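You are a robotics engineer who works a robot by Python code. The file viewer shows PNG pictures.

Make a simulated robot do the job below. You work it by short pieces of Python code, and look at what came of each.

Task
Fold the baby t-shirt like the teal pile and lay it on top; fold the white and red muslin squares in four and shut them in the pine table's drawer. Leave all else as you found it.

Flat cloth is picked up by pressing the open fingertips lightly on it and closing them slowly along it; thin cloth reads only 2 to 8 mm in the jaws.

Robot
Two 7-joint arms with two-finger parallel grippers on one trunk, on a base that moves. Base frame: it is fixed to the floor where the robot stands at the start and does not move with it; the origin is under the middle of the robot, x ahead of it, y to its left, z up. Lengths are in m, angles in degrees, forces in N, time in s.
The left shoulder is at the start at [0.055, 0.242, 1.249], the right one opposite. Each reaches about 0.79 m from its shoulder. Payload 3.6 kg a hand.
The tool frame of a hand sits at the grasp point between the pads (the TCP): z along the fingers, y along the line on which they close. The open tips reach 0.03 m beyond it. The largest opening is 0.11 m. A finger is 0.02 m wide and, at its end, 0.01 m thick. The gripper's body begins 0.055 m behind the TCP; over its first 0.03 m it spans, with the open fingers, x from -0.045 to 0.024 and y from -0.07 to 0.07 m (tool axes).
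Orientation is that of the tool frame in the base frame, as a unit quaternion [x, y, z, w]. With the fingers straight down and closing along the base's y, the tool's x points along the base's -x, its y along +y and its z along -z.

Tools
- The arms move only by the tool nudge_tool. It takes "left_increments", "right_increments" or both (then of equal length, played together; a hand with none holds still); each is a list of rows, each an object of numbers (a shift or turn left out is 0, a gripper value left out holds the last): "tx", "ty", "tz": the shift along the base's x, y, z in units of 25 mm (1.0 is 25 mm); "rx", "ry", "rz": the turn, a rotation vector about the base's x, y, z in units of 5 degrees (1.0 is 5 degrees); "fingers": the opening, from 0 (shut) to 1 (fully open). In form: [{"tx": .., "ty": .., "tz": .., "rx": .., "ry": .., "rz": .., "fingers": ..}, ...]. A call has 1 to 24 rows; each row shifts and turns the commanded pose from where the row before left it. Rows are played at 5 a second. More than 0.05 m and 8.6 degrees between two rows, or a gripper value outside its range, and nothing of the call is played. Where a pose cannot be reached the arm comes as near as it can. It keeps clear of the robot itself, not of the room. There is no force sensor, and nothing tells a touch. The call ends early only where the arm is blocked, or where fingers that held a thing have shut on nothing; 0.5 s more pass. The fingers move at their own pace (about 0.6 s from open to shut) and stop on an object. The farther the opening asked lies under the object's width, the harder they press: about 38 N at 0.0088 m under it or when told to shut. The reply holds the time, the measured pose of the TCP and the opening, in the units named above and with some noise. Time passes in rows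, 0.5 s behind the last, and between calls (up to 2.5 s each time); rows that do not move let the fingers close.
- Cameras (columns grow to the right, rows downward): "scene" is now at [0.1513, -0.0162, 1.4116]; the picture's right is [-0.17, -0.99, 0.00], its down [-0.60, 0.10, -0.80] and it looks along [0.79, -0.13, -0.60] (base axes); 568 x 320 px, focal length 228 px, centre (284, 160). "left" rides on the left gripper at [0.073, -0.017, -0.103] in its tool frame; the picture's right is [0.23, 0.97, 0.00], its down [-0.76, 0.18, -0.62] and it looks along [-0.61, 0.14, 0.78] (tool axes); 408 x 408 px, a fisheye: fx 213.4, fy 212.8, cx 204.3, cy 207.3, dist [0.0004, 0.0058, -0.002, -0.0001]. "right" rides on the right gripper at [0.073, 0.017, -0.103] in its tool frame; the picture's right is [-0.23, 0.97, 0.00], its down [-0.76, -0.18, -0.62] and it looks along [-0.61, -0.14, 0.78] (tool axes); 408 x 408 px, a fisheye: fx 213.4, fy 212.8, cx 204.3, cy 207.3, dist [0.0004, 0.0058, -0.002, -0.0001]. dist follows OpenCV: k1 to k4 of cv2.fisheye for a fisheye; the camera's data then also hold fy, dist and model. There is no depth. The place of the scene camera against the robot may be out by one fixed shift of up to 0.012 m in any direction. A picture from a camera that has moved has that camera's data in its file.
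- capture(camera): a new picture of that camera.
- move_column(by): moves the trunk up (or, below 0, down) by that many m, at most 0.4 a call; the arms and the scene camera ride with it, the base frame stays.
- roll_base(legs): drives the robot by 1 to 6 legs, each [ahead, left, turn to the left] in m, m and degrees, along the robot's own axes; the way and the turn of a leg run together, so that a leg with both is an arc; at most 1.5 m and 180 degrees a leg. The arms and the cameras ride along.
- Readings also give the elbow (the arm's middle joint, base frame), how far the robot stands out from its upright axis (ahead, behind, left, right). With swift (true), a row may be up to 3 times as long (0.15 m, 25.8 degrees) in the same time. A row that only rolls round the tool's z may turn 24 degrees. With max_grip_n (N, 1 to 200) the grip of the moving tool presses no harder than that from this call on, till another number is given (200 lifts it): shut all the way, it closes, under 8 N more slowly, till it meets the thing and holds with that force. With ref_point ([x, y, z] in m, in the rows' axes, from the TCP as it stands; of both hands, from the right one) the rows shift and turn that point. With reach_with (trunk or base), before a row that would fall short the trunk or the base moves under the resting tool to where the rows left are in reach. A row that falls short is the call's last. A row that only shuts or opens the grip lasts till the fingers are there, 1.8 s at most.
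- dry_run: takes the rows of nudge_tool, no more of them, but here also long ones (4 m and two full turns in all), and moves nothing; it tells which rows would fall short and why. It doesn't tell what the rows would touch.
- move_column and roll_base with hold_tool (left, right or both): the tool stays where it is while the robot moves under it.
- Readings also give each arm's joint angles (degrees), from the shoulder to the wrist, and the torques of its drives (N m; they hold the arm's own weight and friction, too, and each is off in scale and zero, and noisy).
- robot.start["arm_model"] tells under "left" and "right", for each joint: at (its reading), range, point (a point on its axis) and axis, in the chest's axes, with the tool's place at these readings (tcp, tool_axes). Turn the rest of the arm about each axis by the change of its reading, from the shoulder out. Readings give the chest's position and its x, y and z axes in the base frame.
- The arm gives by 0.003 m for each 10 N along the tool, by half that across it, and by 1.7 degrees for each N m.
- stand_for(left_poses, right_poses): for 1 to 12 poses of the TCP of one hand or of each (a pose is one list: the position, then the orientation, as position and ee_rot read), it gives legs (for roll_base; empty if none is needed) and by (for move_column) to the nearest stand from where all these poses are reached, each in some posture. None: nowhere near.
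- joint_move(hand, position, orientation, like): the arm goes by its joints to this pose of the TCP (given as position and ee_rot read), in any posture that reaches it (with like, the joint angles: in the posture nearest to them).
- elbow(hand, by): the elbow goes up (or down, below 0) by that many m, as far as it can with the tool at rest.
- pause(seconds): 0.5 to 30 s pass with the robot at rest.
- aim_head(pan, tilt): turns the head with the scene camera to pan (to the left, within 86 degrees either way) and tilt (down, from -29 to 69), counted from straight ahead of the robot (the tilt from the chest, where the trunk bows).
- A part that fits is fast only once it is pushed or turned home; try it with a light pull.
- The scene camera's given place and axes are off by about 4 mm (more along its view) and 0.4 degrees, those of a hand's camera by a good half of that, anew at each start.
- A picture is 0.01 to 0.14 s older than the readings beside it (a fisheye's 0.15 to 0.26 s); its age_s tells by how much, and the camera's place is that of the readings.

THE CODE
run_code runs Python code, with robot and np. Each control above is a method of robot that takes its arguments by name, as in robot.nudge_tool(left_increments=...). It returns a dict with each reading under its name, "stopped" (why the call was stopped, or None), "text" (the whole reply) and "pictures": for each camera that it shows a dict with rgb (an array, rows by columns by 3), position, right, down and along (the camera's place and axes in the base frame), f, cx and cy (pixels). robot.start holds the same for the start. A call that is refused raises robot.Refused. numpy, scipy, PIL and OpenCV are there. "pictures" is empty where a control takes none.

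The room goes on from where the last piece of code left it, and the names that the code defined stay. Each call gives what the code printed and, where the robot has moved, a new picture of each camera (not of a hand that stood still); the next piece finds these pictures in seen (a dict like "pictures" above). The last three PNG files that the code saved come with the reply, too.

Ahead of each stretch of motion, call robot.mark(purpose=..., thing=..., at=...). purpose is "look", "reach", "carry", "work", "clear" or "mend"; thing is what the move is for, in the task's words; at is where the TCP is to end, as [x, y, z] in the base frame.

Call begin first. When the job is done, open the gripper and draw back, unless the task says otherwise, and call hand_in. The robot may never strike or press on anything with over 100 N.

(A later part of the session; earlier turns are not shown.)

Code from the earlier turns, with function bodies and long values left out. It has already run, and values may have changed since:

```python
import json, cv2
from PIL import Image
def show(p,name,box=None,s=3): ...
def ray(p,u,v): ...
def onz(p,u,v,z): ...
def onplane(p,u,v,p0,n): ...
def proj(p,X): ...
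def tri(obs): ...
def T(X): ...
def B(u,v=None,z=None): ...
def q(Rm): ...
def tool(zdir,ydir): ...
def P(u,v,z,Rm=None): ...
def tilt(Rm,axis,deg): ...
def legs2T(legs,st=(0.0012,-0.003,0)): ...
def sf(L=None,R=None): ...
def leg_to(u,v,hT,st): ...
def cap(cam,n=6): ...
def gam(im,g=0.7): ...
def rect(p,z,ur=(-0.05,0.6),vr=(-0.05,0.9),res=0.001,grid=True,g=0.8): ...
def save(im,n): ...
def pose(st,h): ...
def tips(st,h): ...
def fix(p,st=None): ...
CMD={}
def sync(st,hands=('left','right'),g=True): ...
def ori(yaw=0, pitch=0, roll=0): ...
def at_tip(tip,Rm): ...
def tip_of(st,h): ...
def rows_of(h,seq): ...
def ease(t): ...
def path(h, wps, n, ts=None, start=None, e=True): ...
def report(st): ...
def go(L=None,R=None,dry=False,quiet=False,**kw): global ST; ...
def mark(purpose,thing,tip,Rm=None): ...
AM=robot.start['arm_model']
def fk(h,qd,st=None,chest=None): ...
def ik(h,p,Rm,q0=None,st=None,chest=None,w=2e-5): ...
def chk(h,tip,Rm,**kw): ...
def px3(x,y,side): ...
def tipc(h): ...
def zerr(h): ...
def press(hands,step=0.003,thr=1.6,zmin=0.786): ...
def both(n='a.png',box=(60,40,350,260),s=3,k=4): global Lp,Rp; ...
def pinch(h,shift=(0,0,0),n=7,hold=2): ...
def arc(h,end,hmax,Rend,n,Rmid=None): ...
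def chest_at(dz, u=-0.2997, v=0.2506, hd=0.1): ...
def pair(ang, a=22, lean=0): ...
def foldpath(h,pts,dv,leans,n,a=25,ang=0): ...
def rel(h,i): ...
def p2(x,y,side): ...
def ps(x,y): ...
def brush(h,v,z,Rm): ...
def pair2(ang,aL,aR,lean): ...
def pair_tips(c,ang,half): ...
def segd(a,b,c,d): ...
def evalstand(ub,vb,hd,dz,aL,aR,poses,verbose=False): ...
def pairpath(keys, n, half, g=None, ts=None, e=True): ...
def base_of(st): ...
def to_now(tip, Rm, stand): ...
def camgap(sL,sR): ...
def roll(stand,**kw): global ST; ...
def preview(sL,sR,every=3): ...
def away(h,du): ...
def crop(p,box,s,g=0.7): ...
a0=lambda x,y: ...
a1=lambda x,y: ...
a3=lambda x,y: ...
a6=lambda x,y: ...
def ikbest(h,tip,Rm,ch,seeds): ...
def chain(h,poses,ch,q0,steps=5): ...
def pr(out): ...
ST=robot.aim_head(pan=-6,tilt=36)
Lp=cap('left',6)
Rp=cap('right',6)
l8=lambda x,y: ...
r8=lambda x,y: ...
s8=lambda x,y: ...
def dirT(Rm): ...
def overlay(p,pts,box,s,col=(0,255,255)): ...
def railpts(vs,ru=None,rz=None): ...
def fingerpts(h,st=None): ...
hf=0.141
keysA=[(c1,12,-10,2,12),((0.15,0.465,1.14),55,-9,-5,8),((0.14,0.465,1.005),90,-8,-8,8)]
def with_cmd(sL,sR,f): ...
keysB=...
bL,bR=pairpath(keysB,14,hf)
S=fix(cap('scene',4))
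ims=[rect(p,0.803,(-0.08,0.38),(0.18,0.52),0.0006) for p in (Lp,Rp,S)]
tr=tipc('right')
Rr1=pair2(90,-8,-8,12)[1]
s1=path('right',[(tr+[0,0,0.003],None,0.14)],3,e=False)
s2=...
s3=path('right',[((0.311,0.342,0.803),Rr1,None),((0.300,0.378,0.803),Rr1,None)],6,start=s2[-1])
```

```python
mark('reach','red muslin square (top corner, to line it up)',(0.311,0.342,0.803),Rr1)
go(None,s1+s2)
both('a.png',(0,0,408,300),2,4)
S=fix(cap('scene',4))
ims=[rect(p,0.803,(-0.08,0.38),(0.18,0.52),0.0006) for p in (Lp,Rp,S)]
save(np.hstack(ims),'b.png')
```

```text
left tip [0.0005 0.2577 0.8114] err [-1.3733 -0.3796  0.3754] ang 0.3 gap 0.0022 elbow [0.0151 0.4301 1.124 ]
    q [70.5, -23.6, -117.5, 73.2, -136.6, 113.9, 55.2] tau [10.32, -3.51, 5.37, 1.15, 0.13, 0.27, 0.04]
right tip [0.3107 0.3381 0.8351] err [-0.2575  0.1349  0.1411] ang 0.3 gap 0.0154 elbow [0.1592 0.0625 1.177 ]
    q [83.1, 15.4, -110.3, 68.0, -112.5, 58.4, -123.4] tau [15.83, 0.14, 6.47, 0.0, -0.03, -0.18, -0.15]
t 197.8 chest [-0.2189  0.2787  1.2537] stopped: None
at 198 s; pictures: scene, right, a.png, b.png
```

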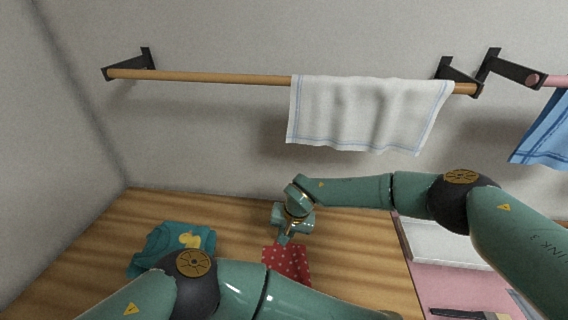

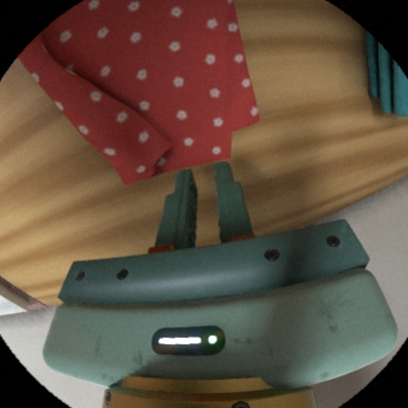

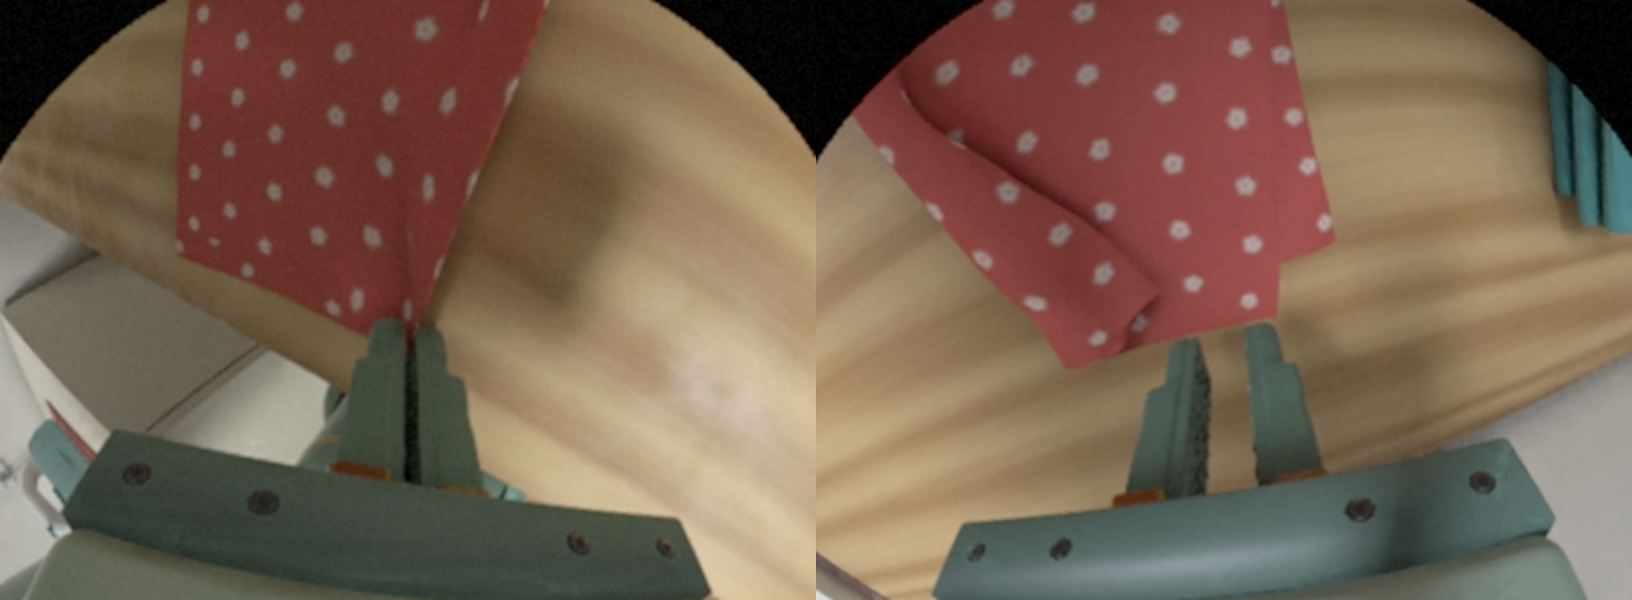

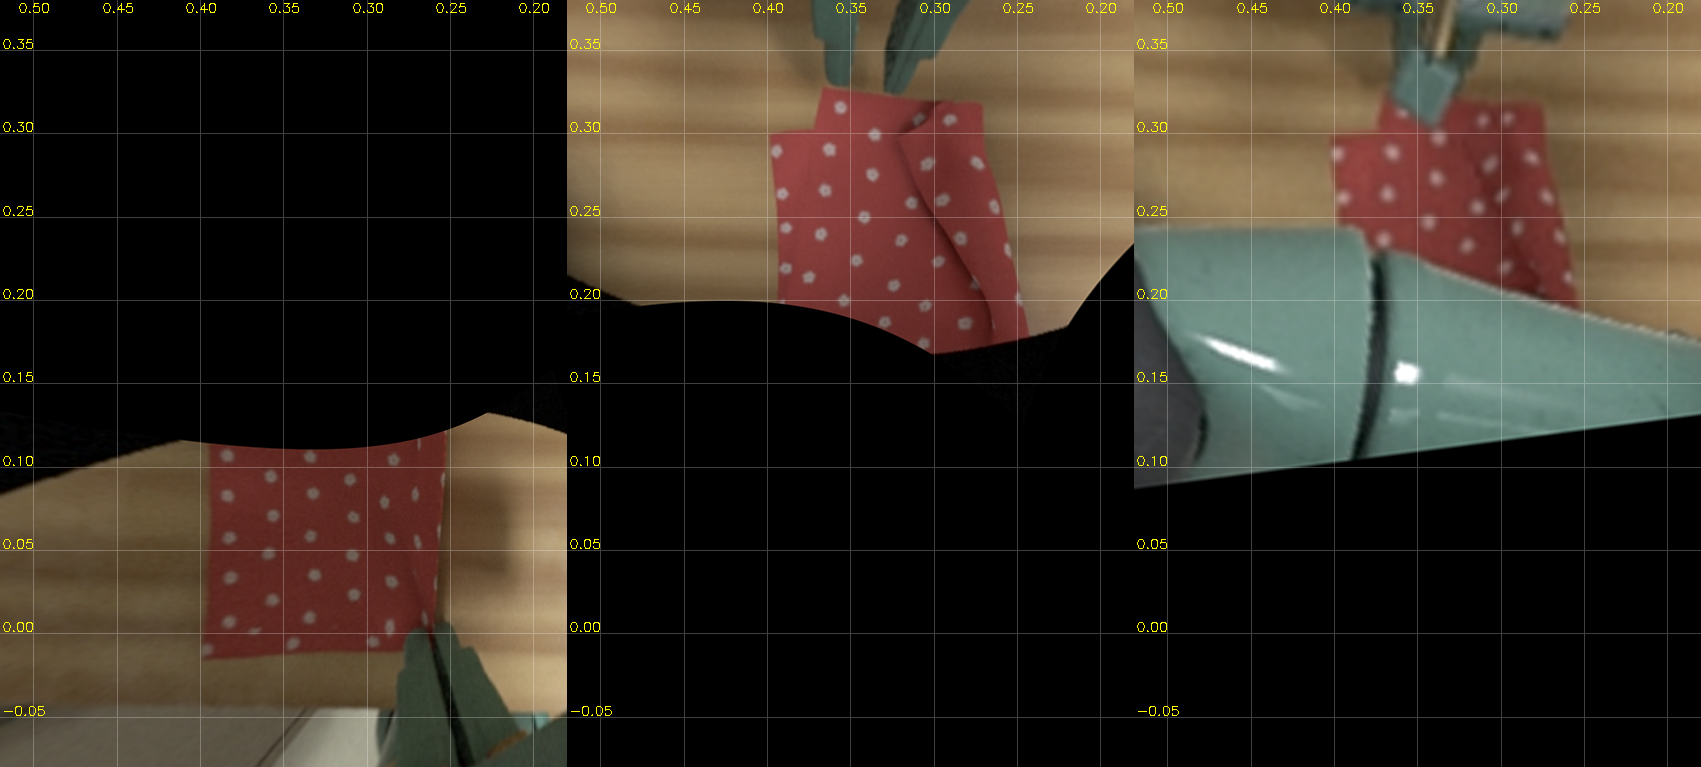

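```python
R0r=pair2(90,-8,-4,0)[1]; R1r=pair2(90,-8,-3,-12)[1]
sa=path('right',[((0.292,0.348,0.822),pair2(90,-8,-6,4)[1],0.12),((0.286,0.346,0.8075),R0r,0.12)],4)
sb=path('right',[((0.283,0.29,0.809),pair2(90,-8,-3,-6)[1],None),((0.28,0.228,0.8095),R1r,None)],10,start=sa[-1])
tl=tipc('left')
la=[tuple(CMD['left'])]*4
lb=path('left',[(tl+[0,-0.025,-0.002],None,None)],10)
go(la+lb,sa+sb,dry=True); preview(None,sa+sb,3)
```

```text
dry: every row is in reach | max step [(3, np.float64(0.0)), (15, np.float64(4.0))]
2 R e0 elb [0.15 0.11 1.17] wr [0.27 0.34 1.04] q [  83    6 -115   59 -111   68 -127]
5 R e0 elb [0.15 0.11 1.17] wr [0.27 0.34 1.03] q [  83    5 -116   58 -111   71 -129]
8 R e0 elb [0.16 0.09 1.18] wr [0.27 0.31 1.03] q [  85    9 -119   64 -112   74 -129]
11 R e0 elb [0.16 0.07 1.19] wr [0.27 0.28 1.03] q [  87   13 -123   69 -114   75 -127]
13 R e0 elb [0.16 0.06 1.19] wr [0.27 0.27 1.02] q [  87   15 -124   71 -114   76 -127]
at 198 s; pictures: scene
```

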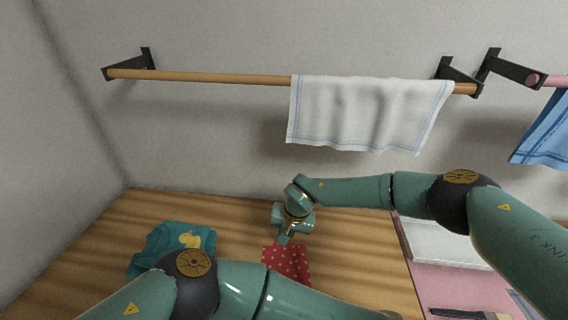

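```python
mark('mend','red muslin square (flopped fold)',(0.28,0.228,0.8095),R1r)
go(la+lb,sa+sb)
both('a.png',(0,0,408,300),2,4)
S=fix(cap('scene',4))
ims=[rect(p,0.803,(-0.08,0.38),(0.14,0.48),0.0006) for p in (Lp,Rp,S)]
save(np.hstack(ims),'b.png')
```

```text
left tip [0.0006 0.2357 0.8103] err [-1.4484  2.7331  1.3754] ang 0.2 gap 0.0022 elbow [-0.0149  0.4214  1.079 ]
    q [57.8, -23.6, -105.6, 67.8, -164.0, 131.4, 40.1] tau [9.75, -5.97, 4.41, 2.56, 0.1, 0.25, 0.04]
right tip [0.2794 0.2276 0.8088] err [-0.5962 -0.4312 -0.7042] ang 0.2 gap 0.0122 elbow [0.1634 0.0622 1.1939]
    q [87.5, 15.0, -124.0, 71.5, -114.3, 75.3, -126.6] tau [16.65, 0.53, 5.57, -1.37, 0.05, 0.32, -0.22]
t 201.1 chest [-0.219   0.2786  1.254 ] stopped: None
at 201 s; pictures: scene, right, left, a.png, b.png
```

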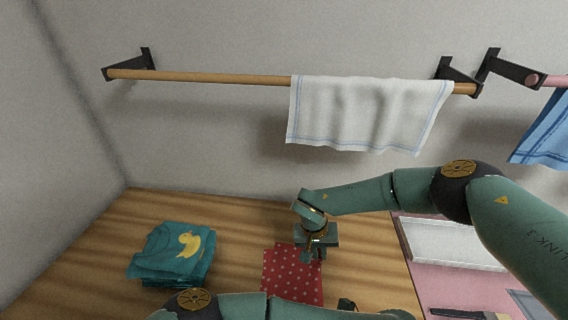

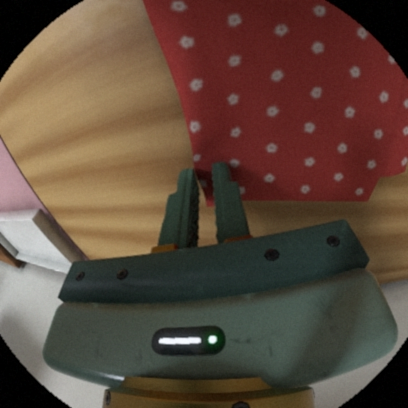

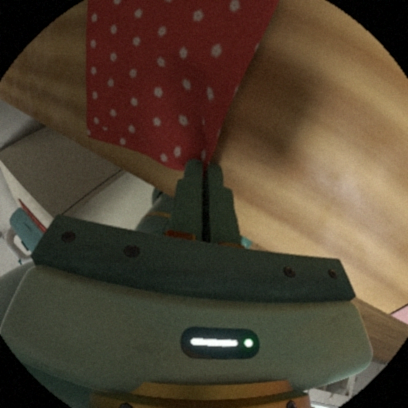

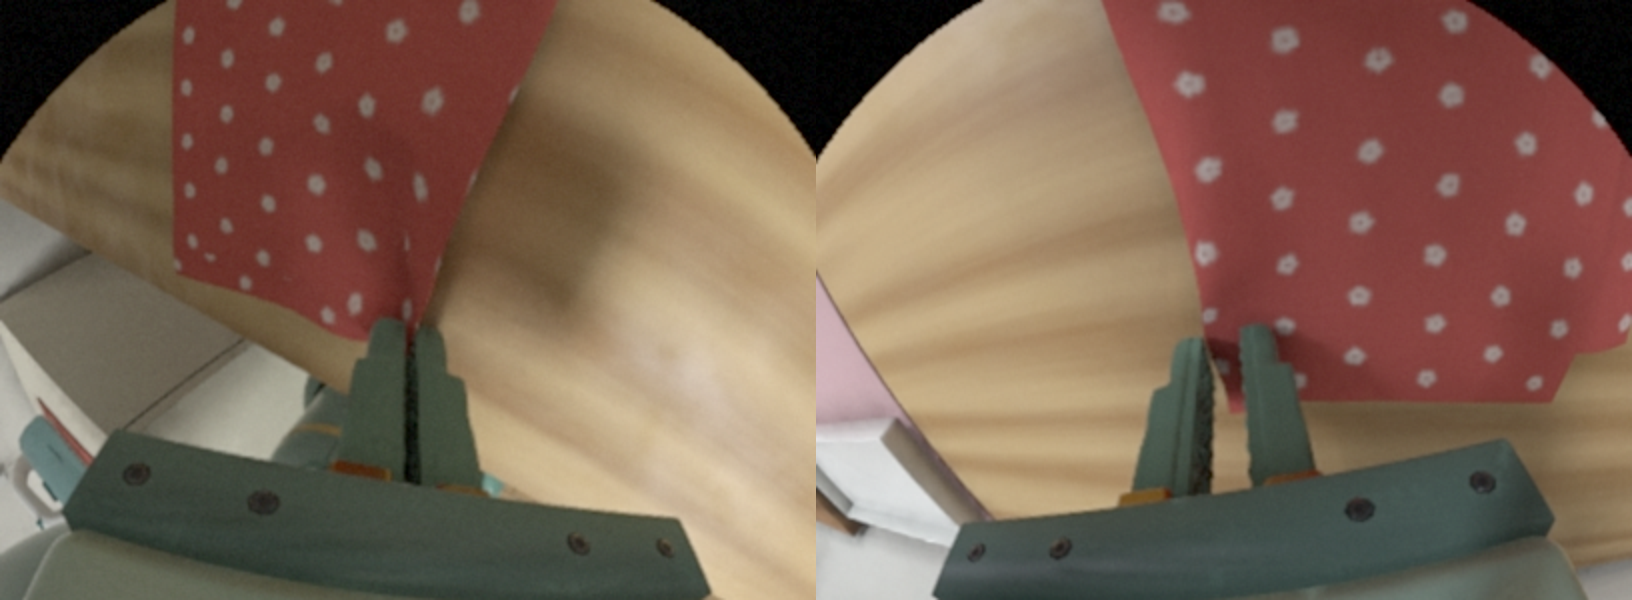

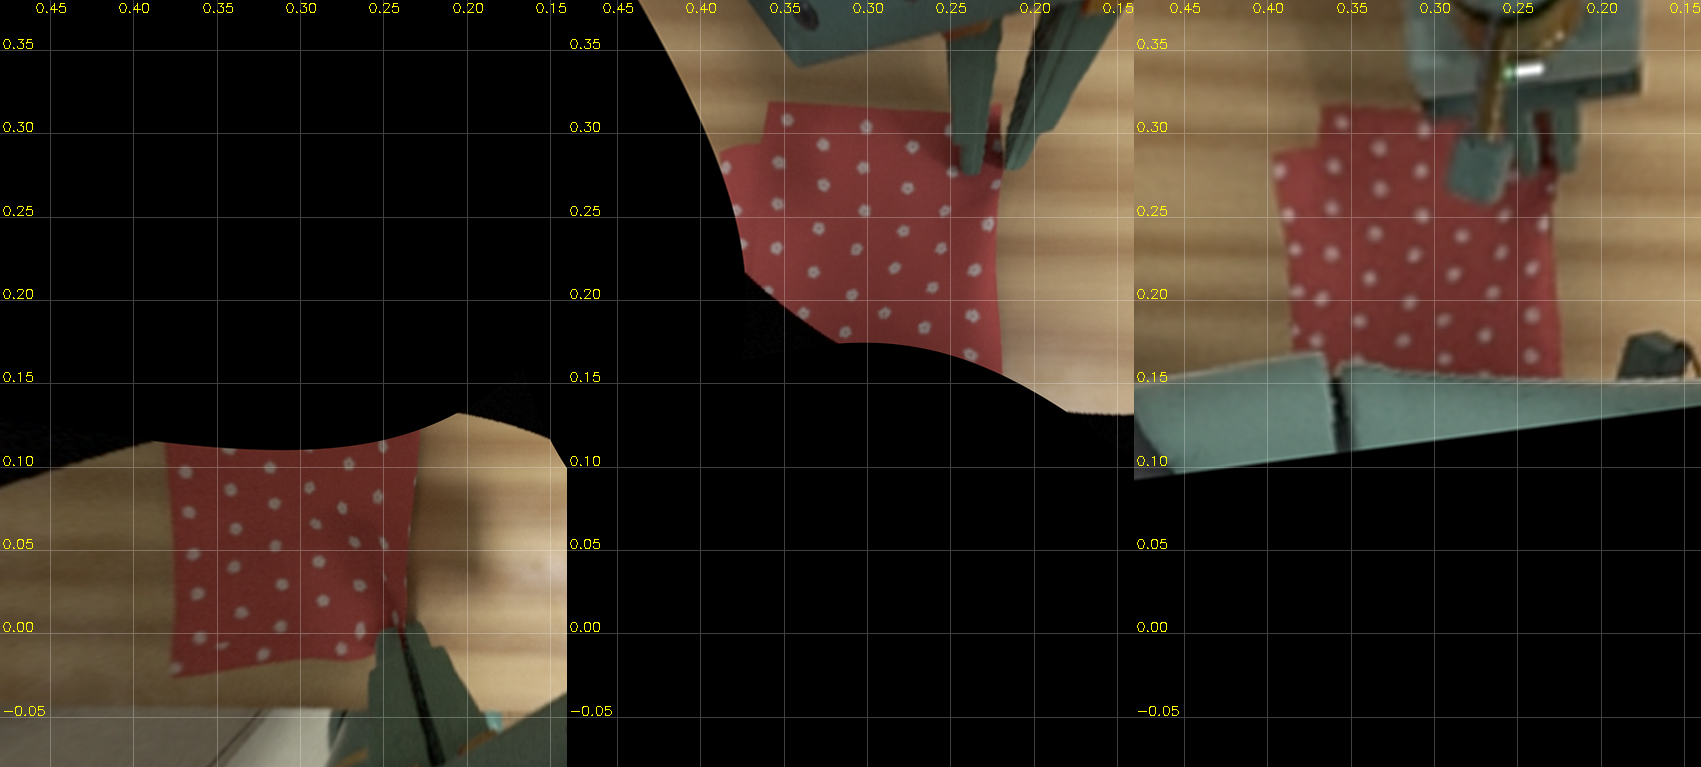

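```python
Rr2=pair2(90,-8,-3,9)[1]
s1=path('right',[((0.282,0.224,0.835),pair2(90,-8,-3,-8)[1],0.12),((0.298,0.285,0.848),pair2(90,-8,-3,2)[1],0.06),((0.311,0.341,0.822),Rr2,0.0),((0.312,0.344,0.805),Rr2,0.0)],11)
s2=path('right',[((0.299,0.375,0.802),Rr2,None)],5,start=s1[-1])
go(None,s1+s2,dry=True)
mark('work','red muslin square (line up the top corner)',(0.299,0.375,0.802),Rr2)
go(None,s1,quiet=True); print(zerr('right'),ST['right_joint torques'])
press(['right'],step=0.002,thr=1.0,zmin=0.796)
Rp=cap('right',4); save(np.hstack([rect(Rp,0.803,(0.15,0.38),(0.18,0.48),0.0004),cv2.resize(gam(Rp['rgb']),(575,575))]),'b.png')
```

```text
dry: every row is in reach | max step [(24, np.float64(3.1))]
-0.19004244153120187 [16.76, -0.39, 5.05, -0.54, 0.04, -0.08, -0.12]
[('right', np.float64(0.803), np.float64(0.1), [16.95, -0.83, 5.23, -0.78])]
[('right', np.float64(0.801), np.float64(0.0), [16.49, -0.41, 5.35, -0.72])]
[('right', np.float64(0.799), np.float64(1.9), [13.39, 0.09, 3.66, -0.33])]
at 205 s; pictures: scene, right, b.png
```

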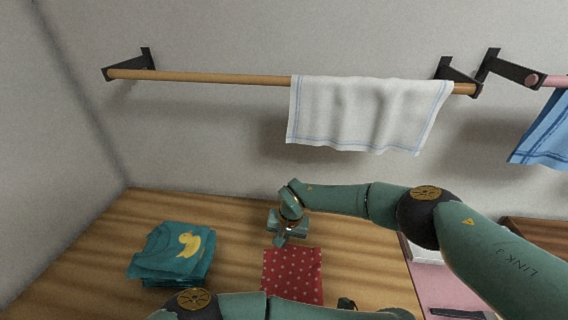

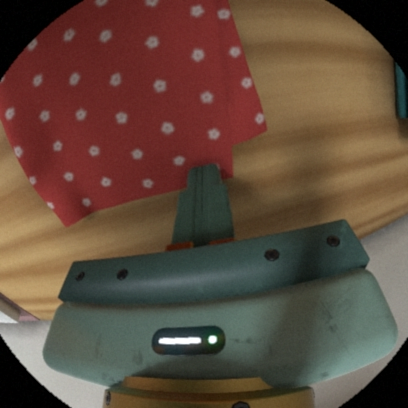

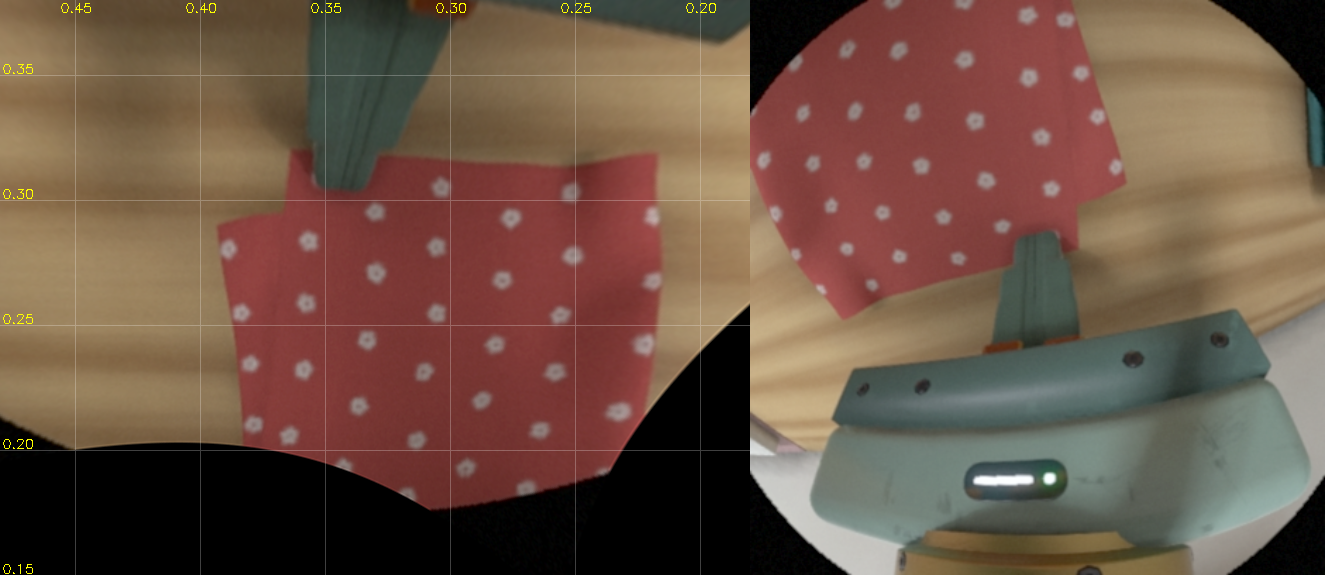

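```python
go(None,path('right',[((0.301,0.372,0.7997),None,None)],6),quiet=True); print(zerr('right'),ST['right_joint torques'])
both('a.png',(0,0,408,300),2,4)
S=fix(cap('scene',4))
ims=[rect(p,0.803,(-0.08,0.38),(0.14,0.48),0.0006) for p in (Lp,Rp,S)]
save(np.hstack(ims),'b.png')
```

```text
1.409957558468844 [15.24, -1.24, 4.83, -0.9, 0.21, -0.05, -0.2]
at 207 s; pictures: scene, right, a.png, b.png
```

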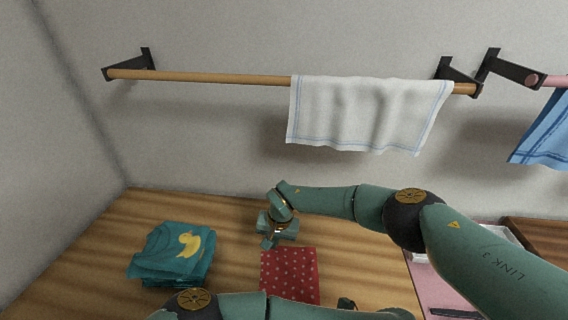

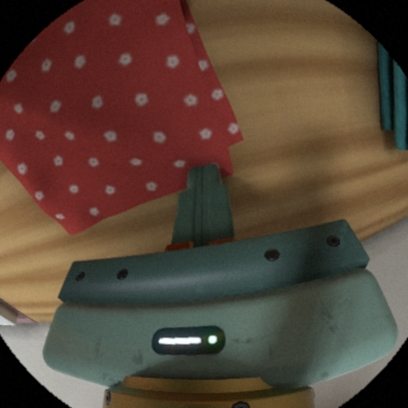

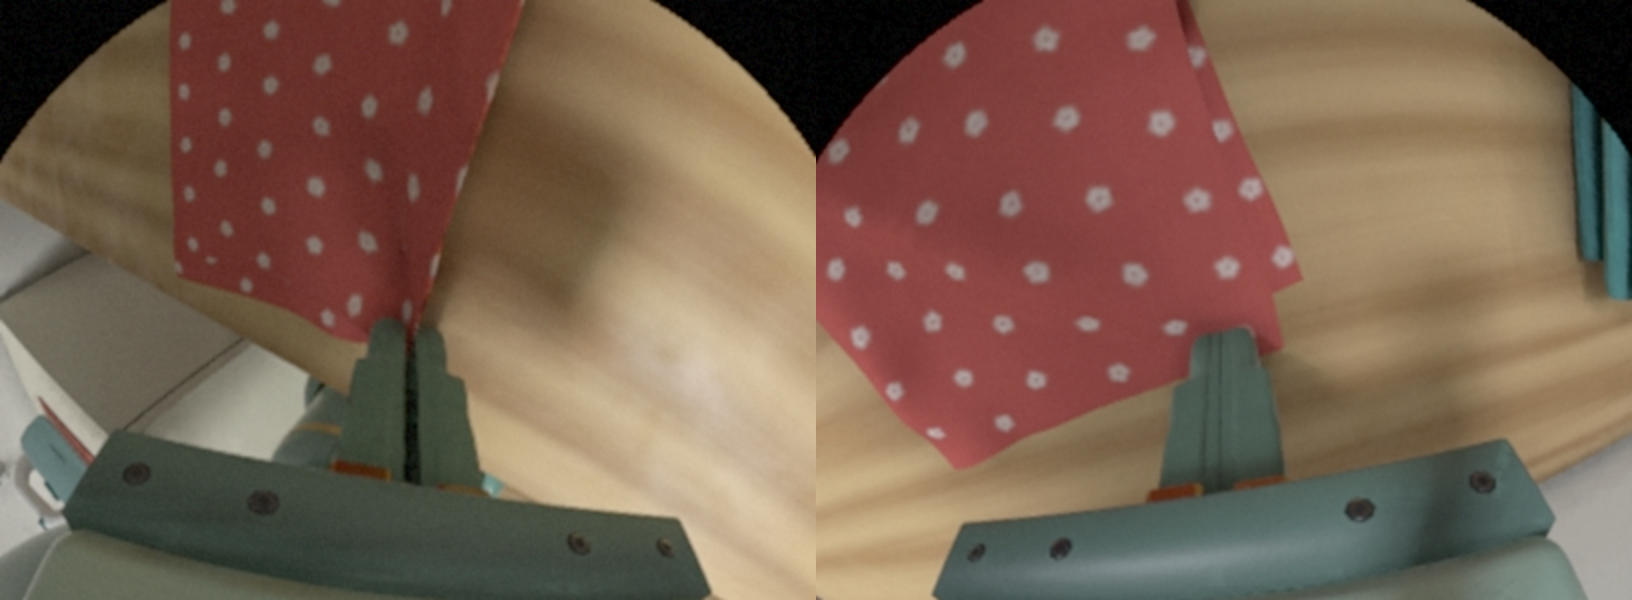

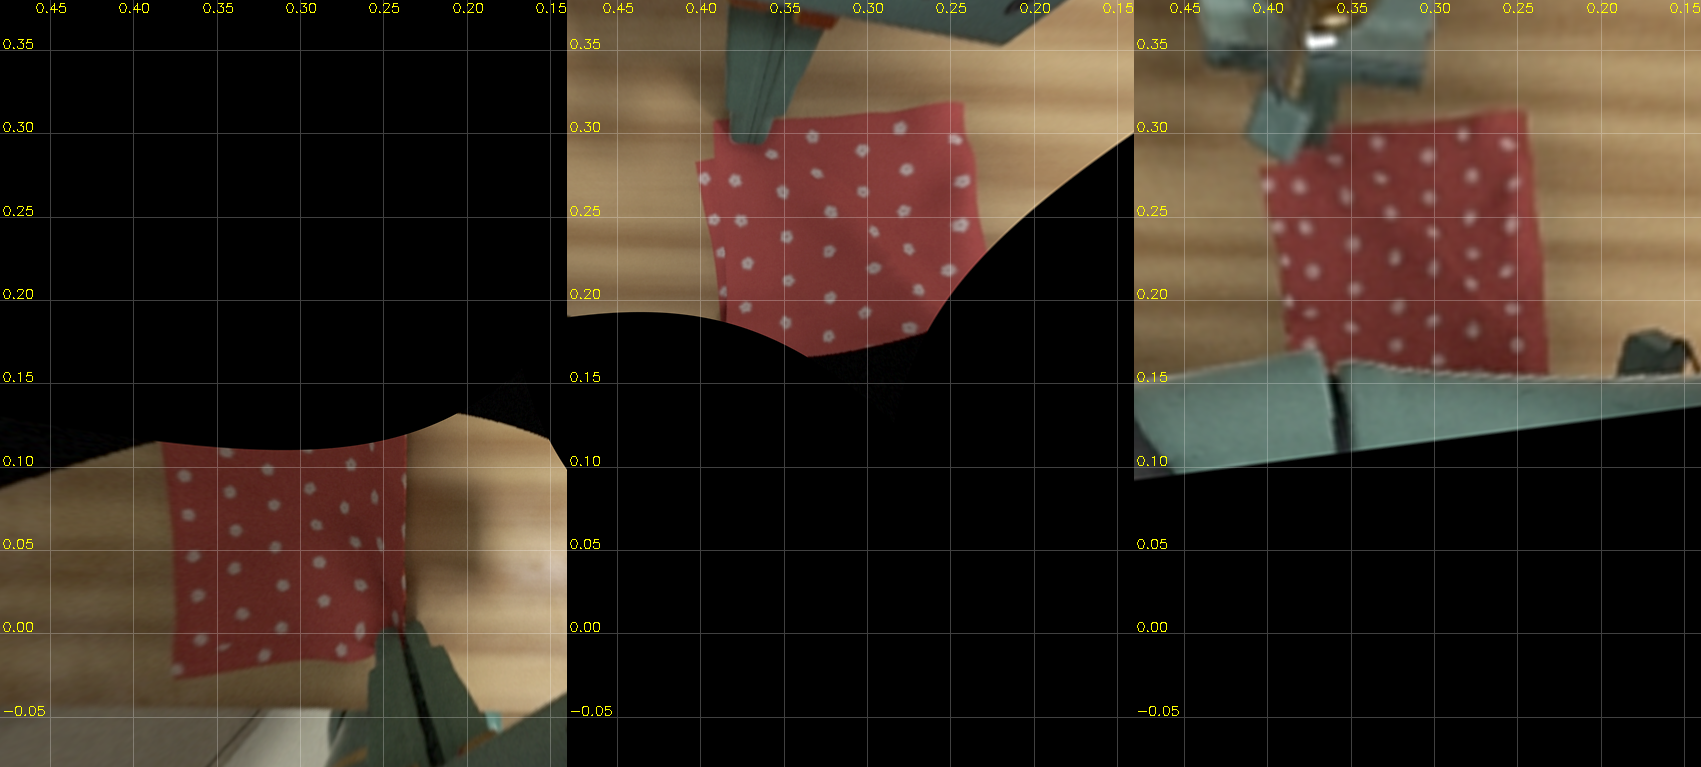

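```python
print(ST['stands out'], AM['left']['range'], AM['right']['range'])
def seqposes(keys,half):
    L=[];R=[]
    for c,ang,aL,aR,ln in keys:
        RL,RR=pair2(ang,aL,aR,ln); tl,tr=pair_tips(c,ang,half); L.append((tl,RL)); R.append((tr,RR))
    return L,R
qL0=[131.6,14.1,-91.0,70.2,-86.7,106.1,-69.4]; qR0=[147.8,44.4,-109.3,87.9,-104.1,128.6,-88.0]
def test(stand,dz,keys):
    print('== stand',stand,dz); ch=chest_at(dz,*stand); L,R=seqposes(keys,0.138)
    oL=chain('left',L,ch,qL0); oR=chain('right',R,ch,qR0)
    for a,b in zip(oL,oR): print('  L e%3d'%(a[0]*1000),np.round(a[1]).astype(int),np.round(a[2],2),'| R e%3d'%(b[0]*1000),np.round(b[1]).astype(int),np.round(b[2],2),'d %.2f'%segd(a[2],a[3],b[2],b[3]))
rail=[((0.36,0.18,1.27),0,12,0,18),((0.30,0.18,1.35),0,10,0,18),((0.165,0.17,1.30),0,0,-5,12)]
same=[((0.15,0.08,1.14),50,-5,-7,0),((0.14,-0.02,1.0),90,-8,-8,-10),((0.14,0.185,0.81),90,-8,-8,-25)]
mirr=[((0.15,0.08,1.14),-50,-5,-7,8),((0.14,-0.02,1.0),-90,-8,-8,10),((0.14,0.185,0.81),-90,-8,-8,25)]
test((-0.248,0.273,13.4),0,rail+same)
test((-0.275,0.255,0),0,rail+same)
test((-0.30,0.18,-13),0,rail+mirr)
test((-0.275,0.255,-20),0,rail+mirr)
```

```text
[0.6, 0.28, 0.31, 0.31] [[-66.0, 170.0], [-23.0, 147.0], [-147.0, 147.0], [2.0, 144.0], [-164.0, 164.0], [-164.0, 164.0], [-172.0, 172.0]] [[-66.0, 170.0], [-23.0, 147.0], [-147.0, 147.0], [2.0, 144.0], [-164.0, 164.0], [-164.0, 164.0], [-172.0, 172.0]]
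== stand (-0.248, 0.273, 13.4) 0
  L e  4 [ 120  -20  -93   15 -102  106 -101] [0.03 0.45 1.37] | R e  0 [ 139   50 -113   83 -114  112  -85] [ 0.08 -0.13  1.39] d 0.32
  L e  1 [ 131  -13  -91   29 -104  116  -97] [0.01 0.48 1.42] | R e  0 [ 152   49 -115   85 -114  126  -90] [ 0.04 -0.13  1.43] d 0.31
  L e  0 [ 133    2  -86   78 -105  119  -64] [-0.01  0.56  1.44] | R e  0 [ 163   61 -116  116 -114  139  -79] [-0.   -0.19  1.4 ] d 0.26
  L e  2 [122 -20 -90  84 -93 105  15] [0.03 0.45 1.38] | R e  0 [ 143   67 -128  110 -115  112 -126] [ 0.03 -0.2   1.34] d 0.23
  L e108 [  77  -20  -90   91 -124   78   75] [0.04 0.45 1.16] | R e  0 [ 126   65 -135  111 -122   88 -149] [ 0.06 -0.18  1.31] d 0.26
  L e 66 [  52    3  -94   96 -144   78   55] [-0.03  0.56  1.03] | R e  0 [  88   14 -128   76 -126   86 -123] [0.17 0.07 1.19] d 0.21
== stand (-0.275, 0.255, 0) 0
  L e  0 [ 124    8 -102   45  -96   99  -85] [0.06 0.51 1.39] | R e  0 [ 127   21 -107   53 -107  107  -94] [ 0.04 -0.08  1.4 ] d 0.32
  L e  0 [ 135   10 -103   52  -96  109  -84] [0.02 0.52 1.44] | R e  0 [ 139   24 -108   60 -106  117  -96] [ 0.   -0.09  1.44] d 0.31
  L e  0 [ 141   18 -100   89  -95  113  -59] [-0.    0.57  1.46] | R e  0 [ 146   41 -106   99 -106  123  -77] [-0.05 -0.17  1.44] d 0.26
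  L e  0 [122  -4 -95  94 -92 103  22] [0.06 0.44 1.38] | R e  0 [ 126   40 -115   89 -106  103 -128] [ 0.01 -0.17  1.37] d 0.22
  L e 39 [  86  -20  -90   80 -119   86   74] [0.06 0.36 1.2 ] | R e  0 [ 112   37 -122   89 -114   85 -155] [ 0.04 -0.16  1.31] d 0.18
  L e  1 [  59   18  -98  105 -139   68   69] [0.02 0.56 1.06] | R e  0 [  79  -14 -127   35 -120   88 -149] [0.06 0.11 1.15] d 0.16
== stand (-0.3, 0.18, -13) 0
  L e  0 [ 129   38 -107   65 -101  101  -84] [0.06 0.52 1.39] | R e 31 [ 119  -17 -104   11 -103  103 -106] [-0.01 -0.02  1.36] d 0.33
  L e  0 [ 142   37 -109   69 -102  113  -85] [0.03 0.52 1.43] | R e 28 [ 129  -16 -102   11 -108  119 -114] [-0.04 -0.01  1.4 ] d 0.32
  L e  0 [ 148   44 -108  103 -102  121  -64] [0.   0.56 1.44] | R e  1 [ 133   11  -95   75 -109  122  -81] [-0.07 -0.16  1.44] d 0.26
  L e  0 [ 121   24 -108   85 -102   95  -98] [0.09 0.44 1.37] | R e  0 [ 115   26  -91  114 -117  124   -9] [-0.06 -0.24  1.35] d 0.23
  L e  0 [  98  -10 -107   39 -100   81 -141] [0.08 0.25 1.25] | R e  0 [  93   29  -94  121 -131  122   38] [-0.05 -0.26  1.23] d 0.18
  L e  0 [  75   32 -103   73 -103   43 -137] [0.09 0.48 1.15] | R e  1 [  62  -20 -103   65 -161  128   35] [-0.04  0.01  1.09] d 0.18
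== stand (-0.275, 0.255, -20) 0
  L e  0 [ 133   43 -107   79 -105  102  -69] [0.11 0.57 1.39] | R e 29 [ 119  -16 -103   11 -101  103 -114] [-0.02  0.02  1.36] d 0.33
  L e  0 [ 145   41 -108   80 -104  114  -71] [0.08 0.57 1.44] | R e 25 [ 129  -15 -103   11 -106  119 -122] [-0.04  0.02  1.41] d 0.32
  L e  0 [ 149   42 -105  107 -101  122  -50] [0.07 0.58 1.45] | R e  0 [ 134   15  -96   78 -106  119  -87] [-0.1  -0.13  1.44] d 0.26
  L e  0 [ 122   23 -108   88 -103   96  -88] [0.15 0.46 1.37] | R e  0 [ 119   32  -95  116 -115  120  -18] [-0.11 -0.21  1.36] d 0.23
  L e  0 [  97  -13 -107   34 -101   82 -136] [0.1  0.27 1.25] | R e  0 [  97   35  -99  122 -129  117   28] [-0.11 -0.23  1.25] d 0.19
  L e  0 [  77   33 -107   81 -116   41 -113] [0.15 0.51 1.15] | R e  0 [  72  -15 -115   80 -144  116   46] [-0.02  0.02  1.12] d 0.20
at 207 s; pictures: none, as the robot has not moved
```

```python
rail=[((0.36,0.18,1.27),0,8,8,17),((0.30,0.18,1.345),0,8,8,18),((0.165,0.17,1.30),-10,2,-5,12)]
mirr=[((0.15,0.08,1.14),-50,-5,-7,8),((0.14,-0.015,1.0),-90,-8,-8,14),((0.14,0.185,0.81),-90,-8,-8,25)]
for hd in (-6,-10,-13): test((-0.275,0.25,hd),0,rail+mirr)
```

```text
== stand (-0.275, 0.25, -6) 0
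  L e  0 [ 127   17 -106   55  -99  102  -80] [0.07 0.52 1.4 ] | R e  0 [ 122   10 -103   36 -100  107 -105] [ 0.03 -0.05  1.38] d 0.34
  L e  0 [ 138   20 -105   63  -98  110  -78] [0.04 0.54 1.45] | R e  0 [ 133   18 -102   51 -100  113 -100] [-0.01 -0.09  1.43] d 0.34
  L e  0 [ 141   27 -102   91  -96  111  -68] [0.03 0.58 1.45] | R e  0 [ 144   33 -103   97 -104  122  -67] [-0.07 -0.16  1.45] d 0.26
  L e  0 [ 119    3 -106   69  -99   95  -99] [0.09 0.44 1.37] | R e  0 [ 128   48 -104  129 -109  118   -8] [-0.07 -0.23  1.37] d 0.23
  L e 32 [  90  -20  -90   38 -118   77 -136] [0.07 0.32 1.22] | R e  0 [ 105   48 -109  135 -125  112   44] [-0.04 -0.23  1.28] d 0.18
  L e  5 [  67   13  -88   62 -120   56 -139] [0.08 0.49 1.1 ] | R e  0 [  75   -3 -116   92 -137  110   62] [0.04 0.02 1.13] d 0.18
== stand (-0.275, 0.25, -10) 0
  L e  0 [ 129   24 -107   62 -100  102  -77] [0.09 0.53 1.4 ] | R e  1 [ 120   -5 -104   12 -100  112 -119] [0.03 0.   1.37] d 0.34
  L e  0 [ 140   26 -106   69 -100  110  -76] [0.05 0.55 1.45] | R e  0 [ 131   10 -102   42  -99  114 -105] [-0.02 -0.07  1.43] d 0.34
  L e  0 [ 142   32 -103   95  -96  113  -66] [0.04 0.58 1.45] | R e  0 [ 142   28 -102   94 -104  121  -68] [-0.08 -0.15  1.45] d 0.26
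  L e  0 [ 120    9 -106   75 -100   95  -95] [0.11 0.45 1.37] | R e  0 [ 126   43 -102  125 -109  117  -10] [-0.08 -0.23  1.37] d 0.23
  L e 15 [  91  -20  -90   32 -118   80 -140] [0.07 0.3  1.23] | R e  0 [ 104   43 -108  131 -125  112   42] [-0.05 -0.23  1.28] d 0.18
  L e  0 [  67   19  -89   68 -121   55 -133] [0.1 0.5 1.1] | R e  0 [  75   -7 -117   88 -137  111   58] [0.03 0.02 1.13] d 0.18
== stand (-0.275, 0.25, -13) 0
  L e  0 [ 130   29 -108   67 -102  102  -74] [0.09 0.54 1.4 ] | R e 10 [ 119   -8 -103   11  -99  110 -118] [0.01 0.01 1.37] d 0.34
  L e  0 [ 141   30 -107   73 -101  111  -74] [0.06 0.56 1.45] | R e  6 [ 130    3 -102   32 -100  116 -111] [-0.02 -0.05  1.42] d 0.34
  L e  0 [ 144   36 -104   98  -97  114  -65] [0.05 0.58 1.45] | R e  0 [ 140   24 -101   90 -104  120  -70] [-0.09 -0.15  1.45] d 0.26
  L e  0 [ 120   13 -107   80 -101   95  -93] [0.12 0.45 1.37] | R e  0 [ 124   39 -101  122 -110  117  -12] [-0.09 -0.22  1.37] d 0.23
  L e  3 [  91  -20  -91   27 -116   83 -142] [0.08 0.28 1.23] | R e  0 [ 103   39 -106  128 -125  113   39] [-0.06 -0.23  1.28] d 0.18
  L e  0 [  67   24  -89   73 -123   54 -130] [0.11 0.51 1.11] | R e  0 [  75  -10 -117   85 -138  112   55] [0.01 0.02 1.13] d 0.19
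at 207 s; pictures: none, as the robot has not moved
```

```python
rail=[((0.36,0.18,1.27),0,8,12,20),((0.335,0.18,1.32),0,8,12,20),((0.165,0.17,1.30),-10,2,-5,12)]
mirr=[((0.15,0.09,1.14),-50,-7,-5,14),((0.135,-0.01,1.0),-90,-12,-5,25),((0.135,0.185,0.81),-90,-12,-5,25)]
for st_ in [(-0.286,0.252,-8),(-0.286,0.252,-5)]: test(st_,0,rail+mirr)
```

```text
== stand (-0.286, 0.252, -8) 0
  L e  0 [ 127   21 -106   59 -101   99  -77] [0.07 0.53 1.4 ] | R e  0 [ 120    7 -100   29  -98  104 -109] [ 0.02 -0.05  1.37] d 0.35
  L e  0 [ 133   20 -106   59 -100  105  -79] [0.05 0.53 1.43] | R e  0 [ 126    8 -101   31  -98  110 -110] [ 0.   -0.05  1.4 ] d 0.35
  L e  0 [ 141   28 -103   91  -96  112  -69] [0.02 0.58 1.45] | R e  0 [ 142   30 -104   93 -104  121  -69] [-0.09 -0.15  1.45] d 0.26
  L e  0 [ 119   10 -105   79 -103   89  -90] [0.09 0.47 1.37] | R e  0 [ 128   42 -103  129 -114  117   -4] [-0.08 -0.21  1.38] d 0.23
  L e  0 [  93  -18 -100   37 -101   64 -132] [0.07 0.32 1.23] | R e  0 [ 106   35 -112  132 -131  120   48] [-0.02 -0.19  1.29] d 0.18
  L e  0 [  77   15 -108   67 -111   41 -121] [0.1  0.49 1.14] | R e  0 [  75   -5 -116   91 -142  112   60] [0.02 0.01 1.13] d 0.19
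== stand (-0.286, 0.252, -5) 0
  L e  0 [ 126   15 -105   53 -100   99  -80] [0.06 0.52 1.4 ] | R e  0 [ 121   15 -100   40  -99  102 -103] [ 0.02 -0.07  1.38] d 0.35
  L e  0 [ 132   15 -106   53  -99  105  -82] [0.05 0.52 1.43] | R e  0 [ 127   16 -101   41  -99  108 -104] [ 0.01 -0.08  1.41] d 0.35
  L e  0 [ 140   25 -102   87  -96  111  -70] [0.01 0.57 1.45] | R e  0 [ 144   33 -105   96 -105  122  -68] [-0.08 -0.16  1.45] d 0.26
  L e  0 [ 119    6 -105   75 -102   89  -93] [0.08 0.46 1.37] | R e  0 [ 129   46 -104  131 -114  118   -3] [-0.07 -0.22  1.37] d 0.23
  L e  8 [  89  -20  -90   36 -113   67 -135] [0.06 0.33 1.22] | R e  0 [ 106   39 -113  135 -132  121   49] [-0.01 -0.19  1.29] d 0.17
  L e  0 [  70   11  -95   62 -119   49 -131] [0.07 0.49 1.11] | R e  0 [  75   -1 -116   94 -142  113   63] [0.04 0.01 1.13] d 0.18
at 207 s; pictures: none, as the robot has not moved
```

```python
tl=tipc('left'); tr=tipc('right')
l1=path('left',[(tl+[0,0,0.003],None,0.12)],3,e=False)
RLm,RRm=pair2(60,-4,-4,5)
l2=path('left',[((0.003,0.218,0.819),pair2(90,-8,-8,16)[0],0.12),((0.006,0.208,0.855),pair2(90,-8,-8,8)[0],0.15),((0.015,0.27,0.93),pair2(78,-7,-8,4)[0],0.25),((0.035,0.36,1.0),RLm,0.4)],13,ts=[0.25,0.45,0.72,1],start=l1[-1])
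r1=path('right',[(tr+[-0.001,0.007,0],None,0.0)],3,e=False)
r2=path('right',[(tr+[-0.001,0.008,0.03],None,0.0),((0.295,0.32,0.91),pair2(80,-4,-4,7)[1],0.2),((0.275,0.22,1.0),RRm,0.4)],13,ts=[0.25,0.6,1],start=r1[-1])
go(l1+l2,r1+r2,dry=True); preview(l1+l2,r1+r2,3); print(camgap(l1+l2,r1+r2))
```

```text
dry: every row is in reach | max step [(42, np.float64(5.7)), (34, np.float64(4.8))]
2 L e15 elb [-0.01  0.44  1.08] wr [0.03 0.16 1.01] q [  59  -20 -105   73 -161  128   44] R e0 elb [0.14 0.13 1.15] wr [0.29 0.34 1.02] q [  78    2 -110   46 -104   63 -137]
5 L e5 elb [-0.01  0.44  1.08] wr [0.03 0.16 1.02] q [  58  -20 -102   74 -161  126   44] R e0 elb [0.14 0.13 1.16] wr [0.29 0.35 1.03] q [  80    3 -110   50 -104   64 -135]
8 L e0 elb [-0.    0.46  1.08] wr [0.04 0.18 1.07] q [  60  -16  -95   84 -160  124   45] R e0 elb [0.16 0.09 1.2 ] wr [0.28 0.33 1.09] q [  88   11 -111   67 -108   68 -122]
11 L e0 elb [0.03 0.54 1.13] wr [0.04 0.26 1.15] q [  72   -2  -90  107 -153  129   35] R e0 elb [0.17 0.02 1.26] wr [0.27 0.27 1.16] q [  99   24 -112   86 -111   75 -107]
14 L e0 elb [0.03 0.61 1.18] wr [0.04 0.32 1.21] q [  82    9  -87  119 -146  129   21] R e0 elb [ 0.15 -0.04  1.29] wr [0.25 0.22 1.21] q [ 106   34 -113   98 -111   81  -98]
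15 L e0 elb [0.03 0.62 1.19] wr [0.04 0.34 1.22] q [  83   12  -87  121 -145  129   18] R e0 elb [ 0.15 -0.05  1.3 ] wr [0.25 0.21 1.22] q [ 108   36 -113  100 -112   82  -97]
[0.22 0.22 0.22 0.22 0.22 0.22 0.22 0.21 0.2  0.17 0.14 0.12 0.11 0.1  0.11 0.11]
at 207 s; pictures: scene
```

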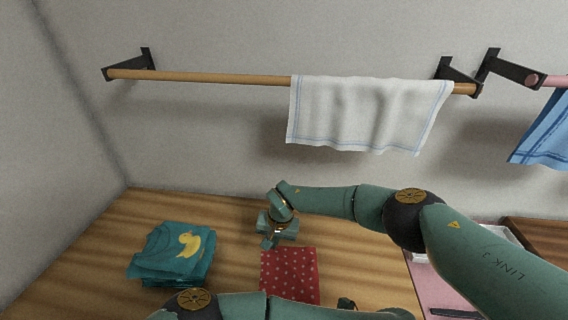

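```python
mark('clear','red muslin square',(0.035,0.36,1.0),RLm)
go(l1+l2,r1+r2)
both('a.png',(0,0,408,300),2,4)
S=fix(cap('scene',4))
ims=[rect(p,0.803,(-0.08,0.38),(0.14,0.48),0.0006) for p in (Lp,Rp,S)]
save(np.hstack(ims),'b.png')
```

```text
left tip [0.0336 0.3625 1.0013] err [-1.3222  2.6254  1.287 ] ang 0.5 gap 0.0448 elbow [0.0358 0.6283 1.2342]
    q [92.3, 12.5, -93.7, 121.3, -131.3, 115.0, 27.3] tau [12.42, 0.34, 6.2, 0.27, -0.04, 0.07, -0.03]
right tip [0.2743 0.22   0.9999] err [-0.7876 -0.087  -0.113 ] ang 0.3 gap 0.0451 elbow [ 0.1496 -0.0491  1.3   ]
    q [108.2, 36.2, -113.3, 100.8, -111.5, 81.7, -96.3] tau [13.44, -0.81, 7.42, -1.94, 0.02, 0.1, -0.22]
t 210.5 chest [-0.219   0.2786  1.2538] stopped: None
at 211 s; pictures: scene, right, left, a.png, b.png
```

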